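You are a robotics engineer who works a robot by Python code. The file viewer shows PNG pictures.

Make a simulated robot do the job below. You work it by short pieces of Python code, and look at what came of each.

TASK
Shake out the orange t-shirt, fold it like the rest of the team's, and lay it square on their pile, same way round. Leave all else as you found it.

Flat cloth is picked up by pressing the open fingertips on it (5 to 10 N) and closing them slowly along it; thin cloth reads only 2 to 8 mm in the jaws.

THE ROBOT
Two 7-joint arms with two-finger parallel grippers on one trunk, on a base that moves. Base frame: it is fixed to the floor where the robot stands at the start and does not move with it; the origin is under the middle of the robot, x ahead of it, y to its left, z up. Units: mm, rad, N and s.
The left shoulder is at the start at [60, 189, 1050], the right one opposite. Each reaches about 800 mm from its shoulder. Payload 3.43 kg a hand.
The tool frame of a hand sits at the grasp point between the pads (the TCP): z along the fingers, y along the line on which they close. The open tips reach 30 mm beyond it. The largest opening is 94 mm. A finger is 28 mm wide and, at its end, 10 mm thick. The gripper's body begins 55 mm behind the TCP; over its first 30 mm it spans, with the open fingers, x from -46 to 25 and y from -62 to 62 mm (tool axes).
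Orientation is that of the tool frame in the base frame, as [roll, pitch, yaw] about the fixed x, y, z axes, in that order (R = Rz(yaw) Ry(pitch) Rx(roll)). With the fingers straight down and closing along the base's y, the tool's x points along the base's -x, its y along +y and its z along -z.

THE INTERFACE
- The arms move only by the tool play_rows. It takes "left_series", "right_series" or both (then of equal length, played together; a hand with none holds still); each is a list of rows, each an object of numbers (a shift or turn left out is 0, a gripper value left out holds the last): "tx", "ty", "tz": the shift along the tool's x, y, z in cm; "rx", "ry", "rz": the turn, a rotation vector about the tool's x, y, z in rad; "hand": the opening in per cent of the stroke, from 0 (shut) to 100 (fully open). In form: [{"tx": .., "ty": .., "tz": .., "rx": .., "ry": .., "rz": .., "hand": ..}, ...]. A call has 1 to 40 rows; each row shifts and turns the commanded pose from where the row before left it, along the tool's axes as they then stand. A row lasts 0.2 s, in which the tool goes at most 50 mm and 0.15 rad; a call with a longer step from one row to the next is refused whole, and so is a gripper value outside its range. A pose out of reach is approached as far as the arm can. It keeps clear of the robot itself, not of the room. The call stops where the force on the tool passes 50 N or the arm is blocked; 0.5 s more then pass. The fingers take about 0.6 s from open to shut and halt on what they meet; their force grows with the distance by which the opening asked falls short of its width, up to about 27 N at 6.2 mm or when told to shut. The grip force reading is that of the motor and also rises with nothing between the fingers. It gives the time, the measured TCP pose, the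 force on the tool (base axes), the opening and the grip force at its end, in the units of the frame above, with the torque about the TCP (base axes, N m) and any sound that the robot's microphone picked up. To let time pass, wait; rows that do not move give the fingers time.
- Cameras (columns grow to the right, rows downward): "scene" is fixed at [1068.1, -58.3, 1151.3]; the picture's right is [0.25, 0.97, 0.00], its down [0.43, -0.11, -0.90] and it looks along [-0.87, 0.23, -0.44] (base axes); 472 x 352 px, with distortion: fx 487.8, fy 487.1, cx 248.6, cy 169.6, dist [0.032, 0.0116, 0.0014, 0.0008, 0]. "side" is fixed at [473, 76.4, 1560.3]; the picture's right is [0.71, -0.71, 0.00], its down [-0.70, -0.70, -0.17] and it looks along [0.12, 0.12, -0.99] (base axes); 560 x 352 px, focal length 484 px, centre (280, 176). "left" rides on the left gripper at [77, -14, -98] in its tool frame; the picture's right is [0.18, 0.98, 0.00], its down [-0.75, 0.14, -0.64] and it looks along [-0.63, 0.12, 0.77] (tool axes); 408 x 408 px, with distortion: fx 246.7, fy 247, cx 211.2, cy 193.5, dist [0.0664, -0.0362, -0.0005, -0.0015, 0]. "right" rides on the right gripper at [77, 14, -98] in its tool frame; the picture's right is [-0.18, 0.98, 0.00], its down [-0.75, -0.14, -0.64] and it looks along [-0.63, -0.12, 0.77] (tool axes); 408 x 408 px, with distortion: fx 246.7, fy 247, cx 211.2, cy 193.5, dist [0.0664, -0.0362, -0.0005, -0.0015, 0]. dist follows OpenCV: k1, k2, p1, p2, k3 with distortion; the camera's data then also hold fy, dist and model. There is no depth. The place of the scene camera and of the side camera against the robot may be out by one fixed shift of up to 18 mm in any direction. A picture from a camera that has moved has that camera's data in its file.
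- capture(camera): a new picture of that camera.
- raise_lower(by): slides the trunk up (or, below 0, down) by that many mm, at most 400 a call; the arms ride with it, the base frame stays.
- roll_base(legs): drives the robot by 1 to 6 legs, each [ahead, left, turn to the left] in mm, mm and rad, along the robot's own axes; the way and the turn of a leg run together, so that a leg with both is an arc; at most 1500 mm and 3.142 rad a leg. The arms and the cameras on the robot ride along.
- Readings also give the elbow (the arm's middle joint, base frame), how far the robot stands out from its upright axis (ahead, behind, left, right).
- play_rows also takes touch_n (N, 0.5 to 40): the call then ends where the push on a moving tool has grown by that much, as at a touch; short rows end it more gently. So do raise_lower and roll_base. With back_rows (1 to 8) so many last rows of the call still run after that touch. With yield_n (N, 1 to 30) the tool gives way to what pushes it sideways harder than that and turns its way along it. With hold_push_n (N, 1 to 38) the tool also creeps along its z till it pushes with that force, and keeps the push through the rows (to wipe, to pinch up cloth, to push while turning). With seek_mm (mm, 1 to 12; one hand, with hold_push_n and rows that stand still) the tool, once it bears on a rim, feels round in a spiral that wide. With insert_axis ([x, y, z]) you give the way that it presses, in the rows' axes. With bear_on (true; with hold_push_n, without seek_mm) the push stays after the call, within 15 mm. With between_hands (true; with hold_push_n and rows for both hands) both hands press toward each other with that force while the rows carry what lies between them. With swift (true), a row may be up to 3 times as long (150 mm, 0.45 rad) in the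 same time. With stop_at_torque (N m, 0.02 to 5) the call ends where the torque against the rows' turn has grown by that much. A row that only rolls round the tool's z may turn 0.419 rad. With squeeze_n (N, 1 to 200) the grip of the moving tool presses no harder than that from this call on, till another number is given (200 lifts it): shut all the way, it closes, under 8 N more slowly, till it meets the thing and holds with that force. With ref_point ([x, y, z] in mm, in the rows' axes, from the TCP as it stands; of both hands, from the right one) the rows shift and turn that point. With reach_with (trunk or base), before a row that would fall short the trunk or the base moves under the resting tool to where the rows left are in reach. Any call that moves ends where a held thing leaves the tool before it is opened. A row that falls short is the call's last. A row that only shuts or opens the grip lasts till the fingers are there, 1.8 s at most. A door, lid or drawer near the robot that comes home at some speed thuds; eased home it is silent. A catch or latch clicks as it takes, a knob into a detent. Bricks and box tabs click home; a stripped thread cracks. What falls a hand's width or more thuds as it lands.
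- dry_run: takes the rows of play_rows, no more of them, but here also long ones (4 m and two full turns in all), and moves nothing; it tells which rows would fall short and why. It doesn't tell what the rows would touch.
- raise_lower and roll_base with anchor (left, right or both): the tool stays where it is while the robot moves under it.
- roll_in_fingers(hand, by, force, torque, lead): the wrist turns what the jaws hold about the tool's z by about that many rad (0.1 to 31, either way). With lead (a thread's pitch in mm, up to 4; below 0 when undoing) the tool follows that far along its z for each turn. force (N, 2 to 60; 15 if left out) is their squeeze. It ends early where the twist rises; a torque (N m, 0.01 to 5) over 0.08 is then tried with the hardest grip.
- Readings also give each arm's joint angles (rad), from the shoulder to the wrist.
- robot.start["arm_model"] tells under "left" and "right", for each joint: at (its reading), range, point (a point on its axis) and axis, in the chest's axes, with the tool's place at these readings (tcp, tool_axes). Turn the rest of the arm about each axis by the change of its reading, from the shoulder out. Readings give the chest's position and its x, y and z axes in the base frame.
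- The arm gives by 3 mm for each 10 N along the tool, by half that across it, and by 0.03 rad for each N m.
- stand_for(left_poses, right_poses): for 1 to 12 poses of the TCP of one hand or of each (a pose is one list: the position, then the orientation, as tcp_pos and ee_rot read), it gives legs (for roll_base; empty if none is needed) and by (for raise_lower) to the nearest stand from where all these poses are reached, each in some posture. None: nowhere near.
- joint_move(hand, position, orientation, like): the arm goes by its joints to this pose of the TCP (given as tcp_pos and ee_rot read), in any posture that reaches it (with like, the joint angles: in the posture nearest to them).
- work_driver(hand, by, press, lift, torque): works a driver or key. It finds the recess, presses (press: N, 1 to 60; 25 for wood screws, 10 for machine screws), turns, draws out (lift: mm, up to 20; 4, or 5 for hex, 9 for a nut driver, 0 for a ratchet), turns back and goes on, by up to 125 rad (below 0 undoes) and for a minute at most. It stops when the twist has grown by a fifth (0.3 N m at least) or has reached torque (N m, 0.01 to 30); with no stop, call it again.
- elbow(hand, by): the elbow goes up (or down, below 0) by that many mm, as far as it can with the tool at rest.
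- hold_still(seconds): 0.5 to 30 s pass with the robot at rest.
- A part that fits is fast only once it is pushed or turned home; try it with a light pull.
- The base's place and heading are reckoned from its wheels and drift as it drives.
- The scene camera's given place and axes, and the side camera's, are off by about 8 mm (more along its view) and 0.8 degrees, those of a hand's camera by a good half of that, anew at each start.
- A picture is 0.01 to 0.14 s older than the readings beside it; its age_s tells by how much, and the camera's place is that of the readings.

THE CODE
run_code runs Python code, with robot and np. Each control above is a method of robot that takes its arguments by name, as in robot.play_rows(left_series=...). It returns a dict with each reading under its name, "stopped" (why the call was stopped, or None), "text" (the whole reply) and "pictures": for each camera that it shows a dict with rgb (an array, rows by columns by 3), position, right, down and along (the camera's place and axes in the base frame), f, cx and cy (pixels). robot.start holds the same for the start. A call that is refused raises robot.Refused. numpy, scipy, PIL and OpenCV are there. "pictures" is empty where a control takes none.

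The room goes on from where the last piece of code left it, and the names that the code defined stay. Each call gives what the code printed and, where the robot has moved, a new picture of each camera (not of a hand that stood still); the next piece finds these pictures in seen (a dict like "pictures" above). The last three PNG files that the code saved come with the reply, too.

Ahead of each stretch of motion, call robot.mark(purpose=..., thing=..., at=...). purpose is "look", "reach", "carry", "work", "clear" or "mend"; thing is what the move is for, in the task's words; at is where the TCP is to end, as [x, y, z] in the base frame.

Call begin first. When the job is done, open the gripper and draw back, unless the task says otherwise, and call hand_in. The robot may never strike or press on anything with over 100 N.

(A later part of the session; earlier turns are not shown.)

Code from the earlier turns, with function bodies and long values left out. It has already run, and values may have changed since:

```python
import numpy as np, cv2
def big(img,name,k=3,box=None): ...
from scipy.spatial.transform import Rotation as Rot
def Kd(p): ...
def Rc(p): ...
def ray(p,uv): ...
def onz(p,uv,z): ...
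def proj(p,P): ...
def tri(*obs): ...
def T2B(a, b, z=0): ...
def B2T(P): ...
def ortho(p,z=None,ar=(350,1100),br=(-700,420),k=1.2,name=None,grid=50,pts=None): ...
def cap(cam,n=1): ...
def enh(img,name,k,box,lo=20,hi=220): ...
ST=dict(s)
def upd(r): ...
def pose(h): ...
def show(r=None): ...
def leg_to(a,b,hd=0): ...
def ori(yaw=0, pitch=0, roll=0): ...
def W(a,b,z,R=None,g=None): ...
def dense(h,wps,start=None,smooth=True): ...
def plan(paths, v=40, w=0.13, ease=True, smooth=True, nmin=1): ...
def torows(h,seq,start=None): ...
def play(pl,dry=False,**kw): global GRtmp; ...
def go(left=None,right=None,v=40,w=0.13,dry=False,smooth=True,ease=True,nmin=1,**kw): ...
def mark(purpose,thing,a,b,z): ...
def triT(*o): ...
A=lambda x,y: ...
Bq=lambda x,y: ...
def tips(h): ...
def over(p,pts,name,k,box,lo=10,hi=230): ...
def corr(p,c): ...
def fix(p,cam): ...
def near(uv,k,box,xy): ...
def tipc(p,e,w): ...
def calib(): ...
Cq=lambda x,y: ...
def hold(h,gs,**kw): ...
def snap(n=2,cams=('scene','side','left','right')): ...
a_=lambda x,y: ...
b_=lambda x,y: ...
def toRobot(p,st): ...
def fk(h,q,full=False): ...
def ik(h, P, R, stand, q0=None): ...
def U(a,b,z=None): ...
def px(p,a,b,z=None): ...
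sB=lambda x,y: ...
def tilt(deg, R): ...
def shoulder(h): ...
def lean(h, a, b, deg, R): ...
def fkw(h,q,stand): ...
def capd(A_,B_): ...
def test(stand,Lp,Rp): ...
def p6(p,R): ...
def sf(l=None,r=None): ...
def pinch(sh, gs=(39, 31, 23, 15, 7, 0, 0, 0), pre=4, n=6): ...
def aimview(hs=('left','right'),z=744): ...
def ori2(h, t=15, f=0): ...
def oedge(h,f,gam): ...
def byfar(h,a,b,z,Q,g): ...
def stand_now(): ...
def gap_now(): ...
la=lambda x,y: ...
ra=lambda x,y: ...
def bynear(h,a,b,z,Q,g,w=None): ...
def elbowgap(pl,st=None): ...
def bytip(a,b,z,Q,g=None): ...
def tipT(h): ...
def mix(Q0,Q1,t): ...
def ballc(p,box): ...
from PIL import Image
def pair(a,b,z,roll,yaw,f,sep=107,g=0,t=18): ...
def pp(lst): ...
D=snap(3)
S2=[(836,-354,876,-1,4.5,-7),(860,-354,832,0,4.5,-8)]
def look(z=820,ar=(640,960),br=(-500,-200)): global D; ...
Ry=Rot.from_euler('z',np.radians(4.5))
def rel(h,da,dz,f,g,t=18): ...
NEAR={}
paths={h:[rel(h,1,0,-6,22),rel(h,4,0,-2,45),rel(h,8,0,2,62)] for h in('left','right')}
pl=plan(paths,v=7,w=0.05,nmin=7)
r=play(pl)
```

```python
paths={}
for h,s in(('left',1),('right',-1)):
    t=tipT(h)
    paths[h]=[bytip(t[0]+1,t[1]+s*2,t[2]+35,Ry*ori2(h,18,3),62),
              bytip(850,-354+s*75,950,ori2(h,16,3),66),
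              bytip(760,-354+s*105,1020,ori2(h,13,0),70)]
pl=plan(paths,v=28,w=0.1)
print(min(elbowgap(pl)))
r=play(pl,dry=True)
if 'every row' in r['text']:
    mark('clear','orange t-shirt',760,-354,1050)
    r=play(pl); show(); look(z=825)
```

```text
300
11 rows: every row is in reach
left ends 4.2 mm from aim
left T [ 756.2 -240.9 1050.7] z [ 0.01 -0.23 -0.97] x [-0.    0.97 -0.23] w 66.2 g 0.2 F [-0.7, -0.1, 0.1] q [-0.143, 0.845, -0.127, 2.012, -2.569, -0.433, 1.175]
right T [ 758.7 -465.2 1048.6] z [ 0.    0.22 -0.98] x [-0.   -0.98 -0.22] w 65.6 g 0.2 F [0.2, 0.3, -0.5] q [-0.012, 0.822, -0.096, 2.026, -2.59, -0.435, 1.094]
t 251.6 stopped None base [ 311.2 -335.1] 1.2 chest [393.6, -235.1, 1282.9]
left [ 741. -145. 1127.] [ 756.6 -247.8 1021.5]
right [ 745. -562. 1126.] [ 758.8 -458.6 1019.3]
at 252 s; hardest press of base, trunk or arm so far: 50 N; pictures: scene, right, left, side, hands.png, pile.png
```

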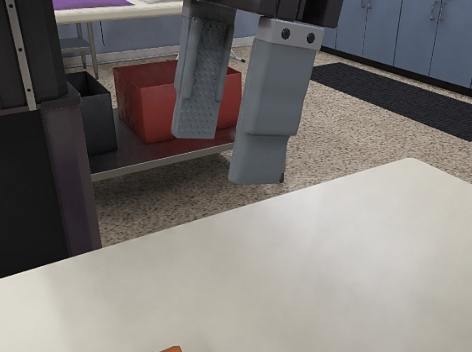

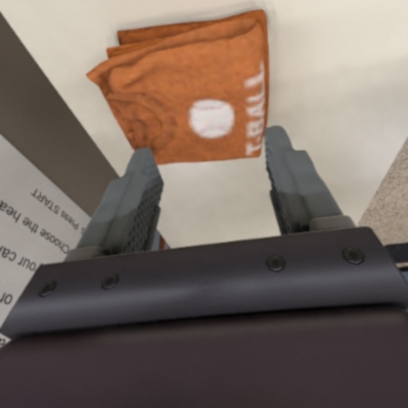

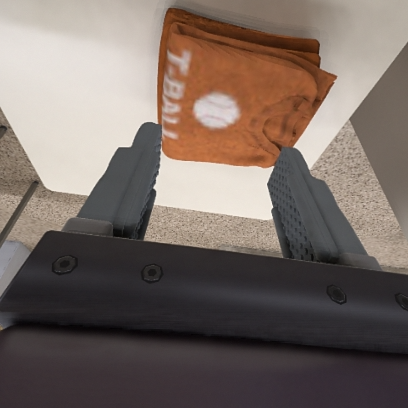

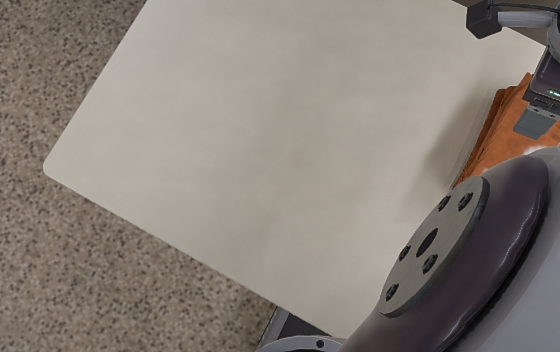

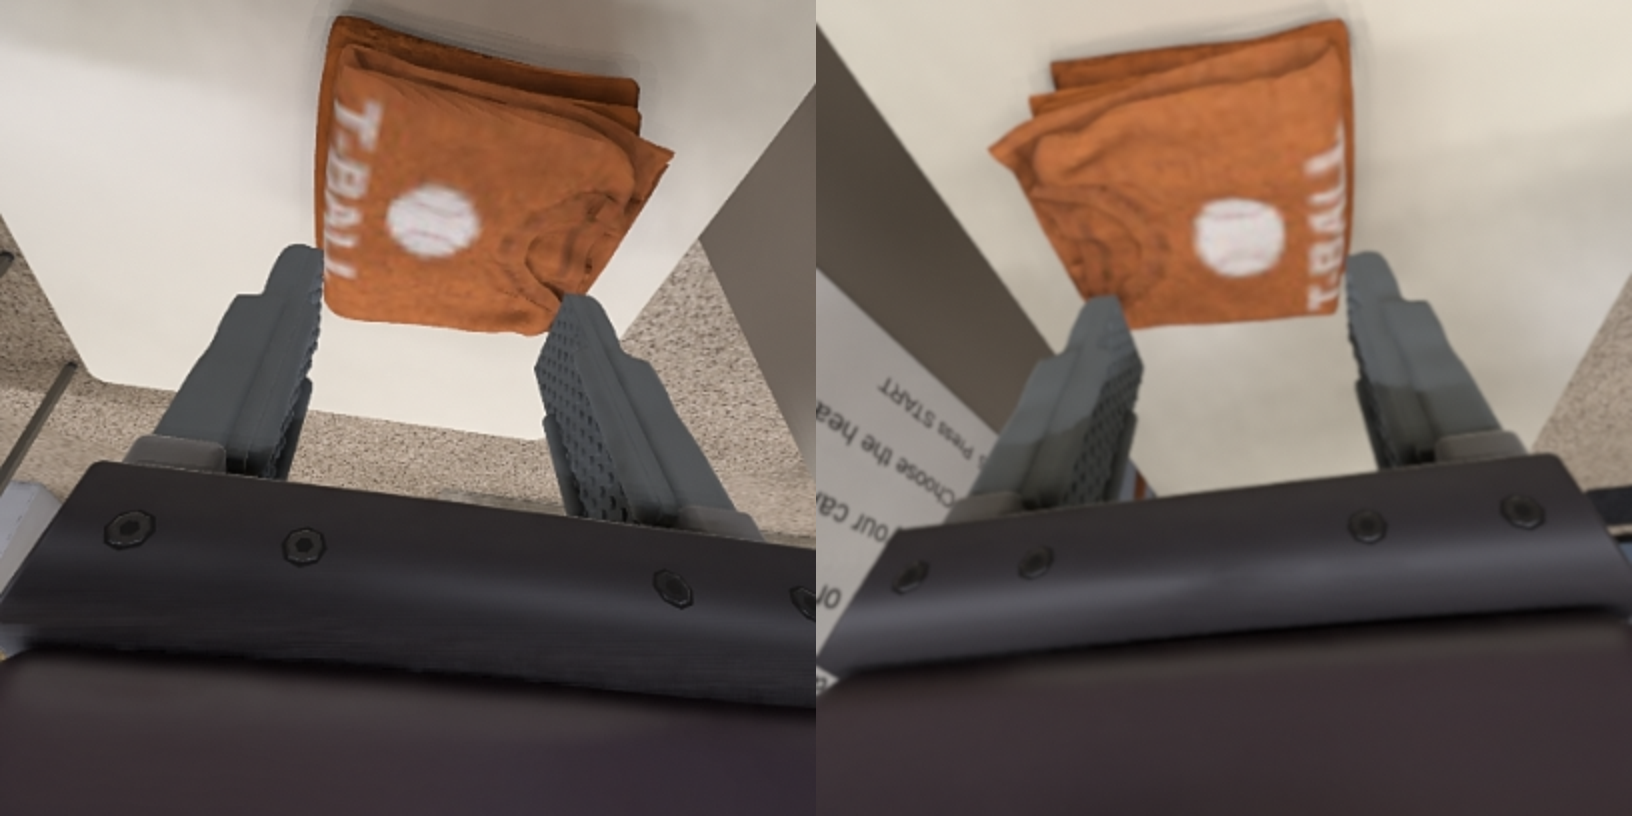

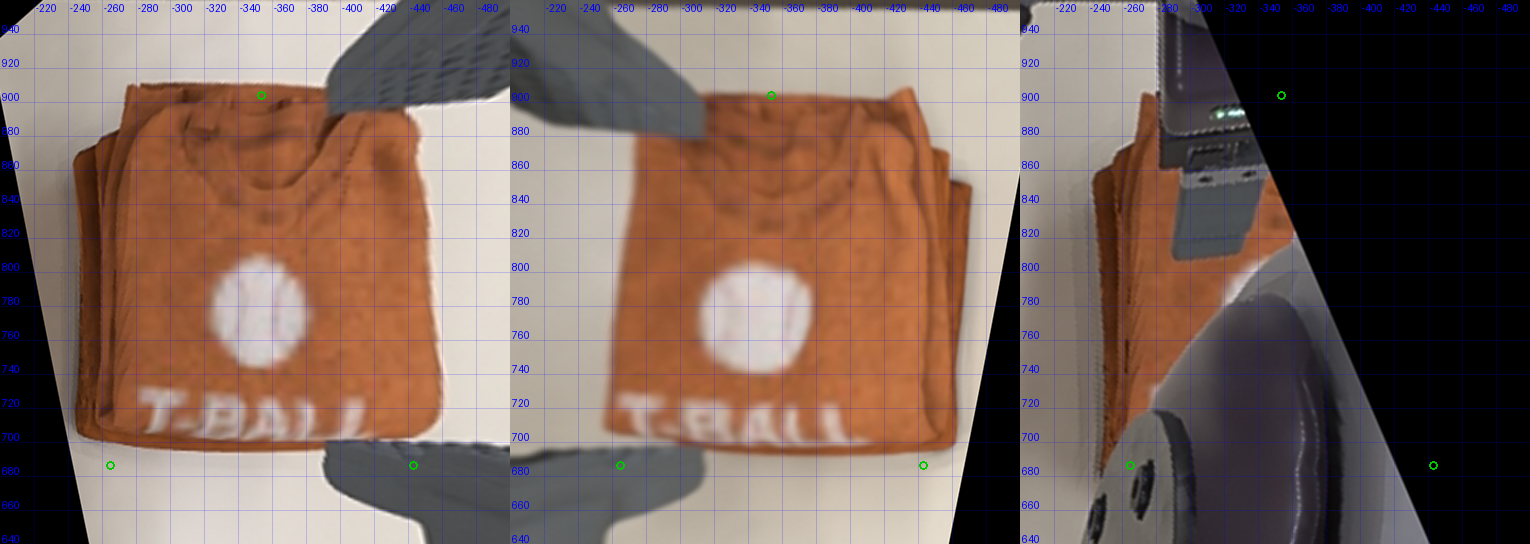

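```python
D=snap(6,['left','right','side'])
over(D['left'],None,'L.png',6,(145,0,350,180),lo=20,hi=215)
over(D['right'],None,'R.png',6,(75,0,285,180),lo=20,hi=215)
def ballc(p,box):
    im=np.asarray(p['rgb']).astype(float); m=(im[...,2]>125)
    mm=np.zeros_like(m); mm[box[1]:box[3],box[0]:box[2]]=True; ys,xs=np.nonzero(m&mm); return np.array([xs.mean(),ys.mean()])
ul=ballc(D['left'],(190,88,245,132)); ur=ballc(D['right'],(185,95,238,142))
print(ul,ur,triT((D['left'],ul),(D['right'],ur)))
ims=[ortho(D[c],z=828,ar=(660,940),br=(-480,-220),k=2.9,grid=20,pts=[(904,-304),(904,-404),(780,-352),(686,-265),(686,-443),(886,-265),(886,-443)]) for c in('left','right')]
Wd=Image.new('RGB',(sum(i.width for i in ims),ims[0].height)); x=0
for i in ims: Wd.paste(i,(x,0)); x+=i.width
Wd.save('pile.png')
```

```text
[215.94098361 110.39016393] [211.19194824 117.85334292] (array([ 773.8, -349. ,  827.7]), [1.6, 1.6])
at 252 s; hardest press of base, trunk or arm so far: 50 N; pictures: L.png, R.png, pile.png
```

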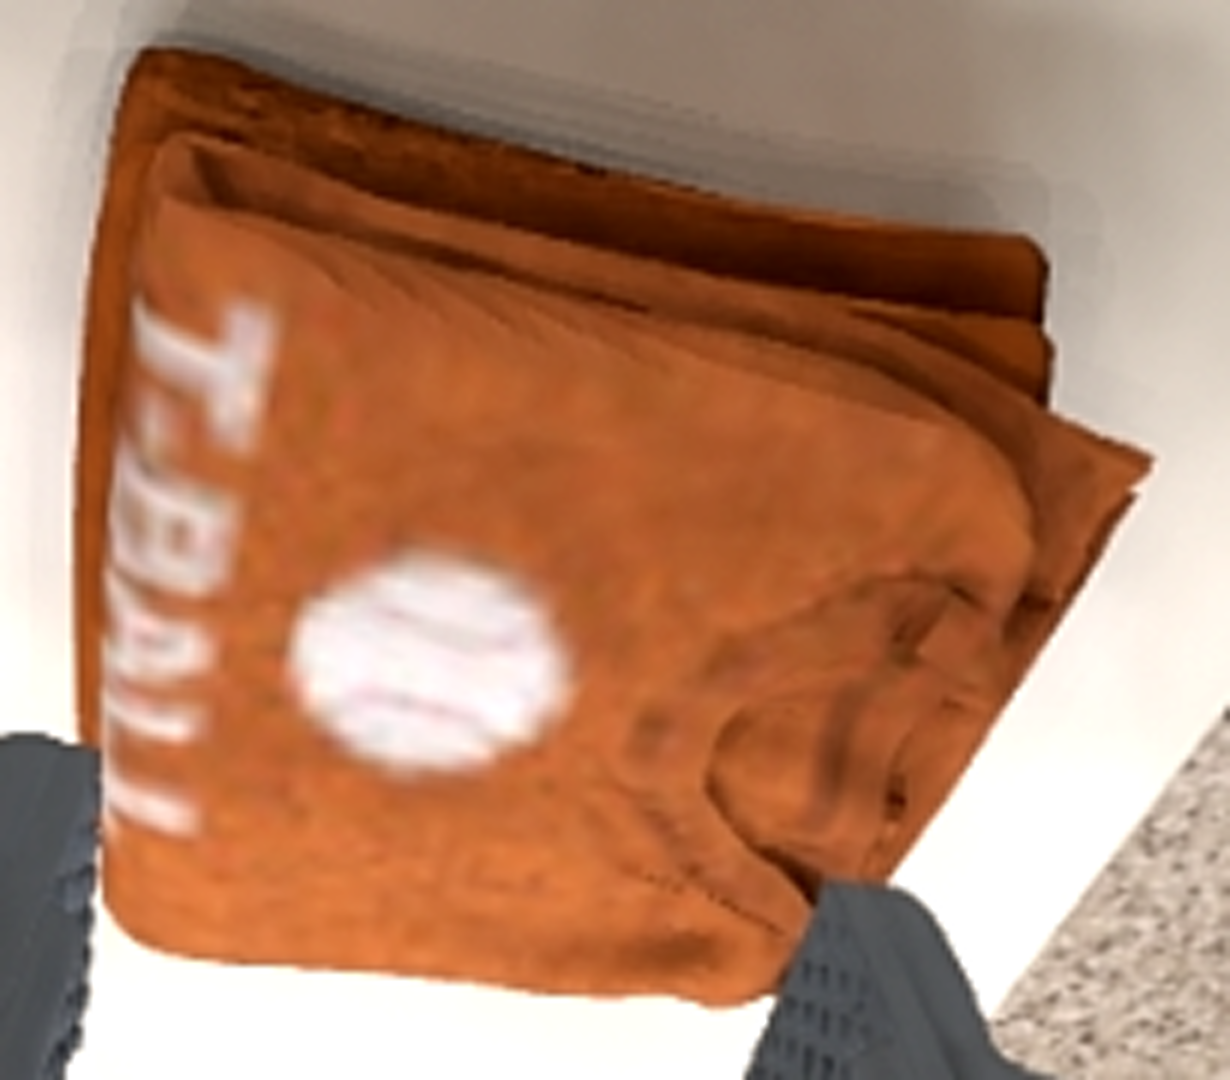

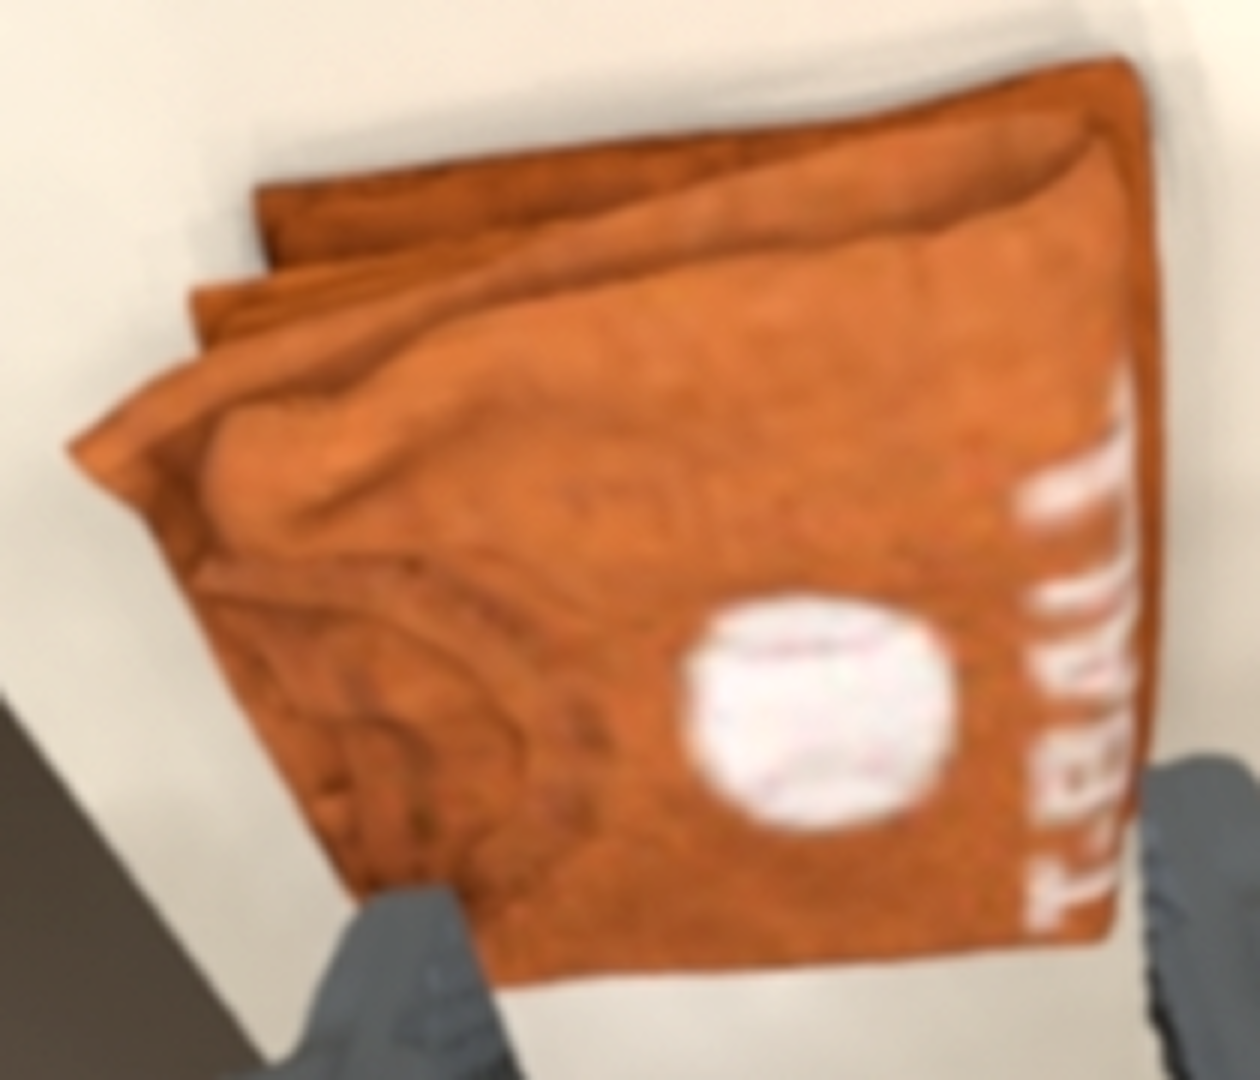

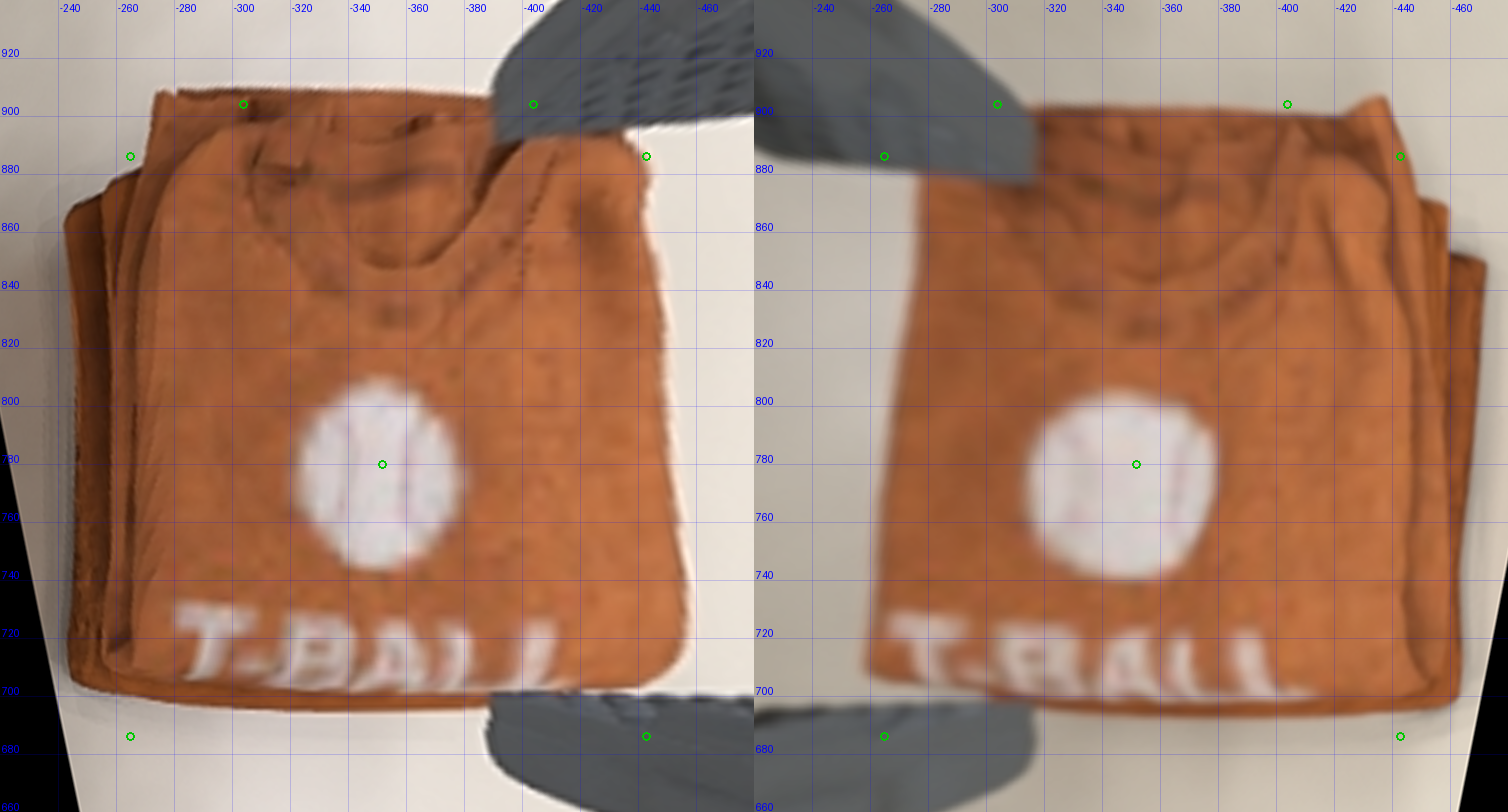

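```python
D=snap(2,['scene','side'])
S=robot.start['pictures']
Wd=Image.new('RGB',(1036,708))
for j,src in enumerate((S,D)):
    Wd.paste(Image.fromarray(np.asarray(src['scene']['rgb']).astype(np.uint8)),(0,356*j))
    Wd.paste(Image.fromarray(np.asarray(src['side']['rgb']).astype(np.uint8)),(476,356*j))
Wd.resize((1554,1062),Image.LANCZOS).save('cmp.png')
```

```text
at 252 s; hardest press of base, trunk or arm so far: 50 N; pictures: cmp.png
```

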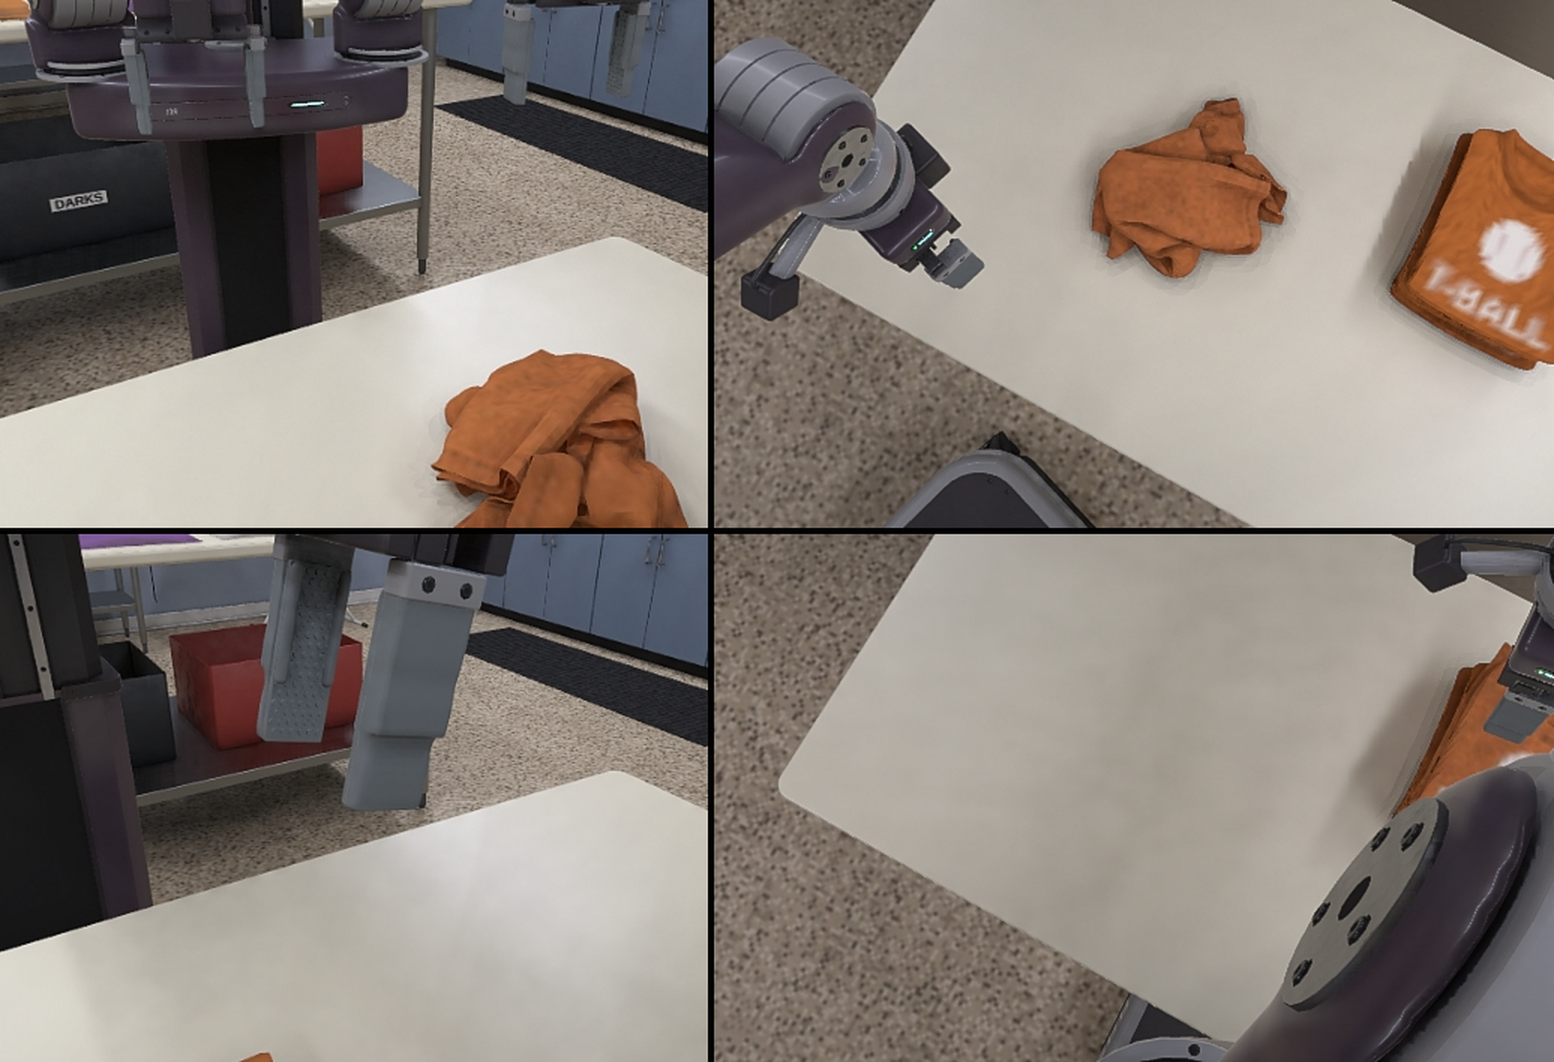

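Request:
hand_in()

```text
Handed in.
```

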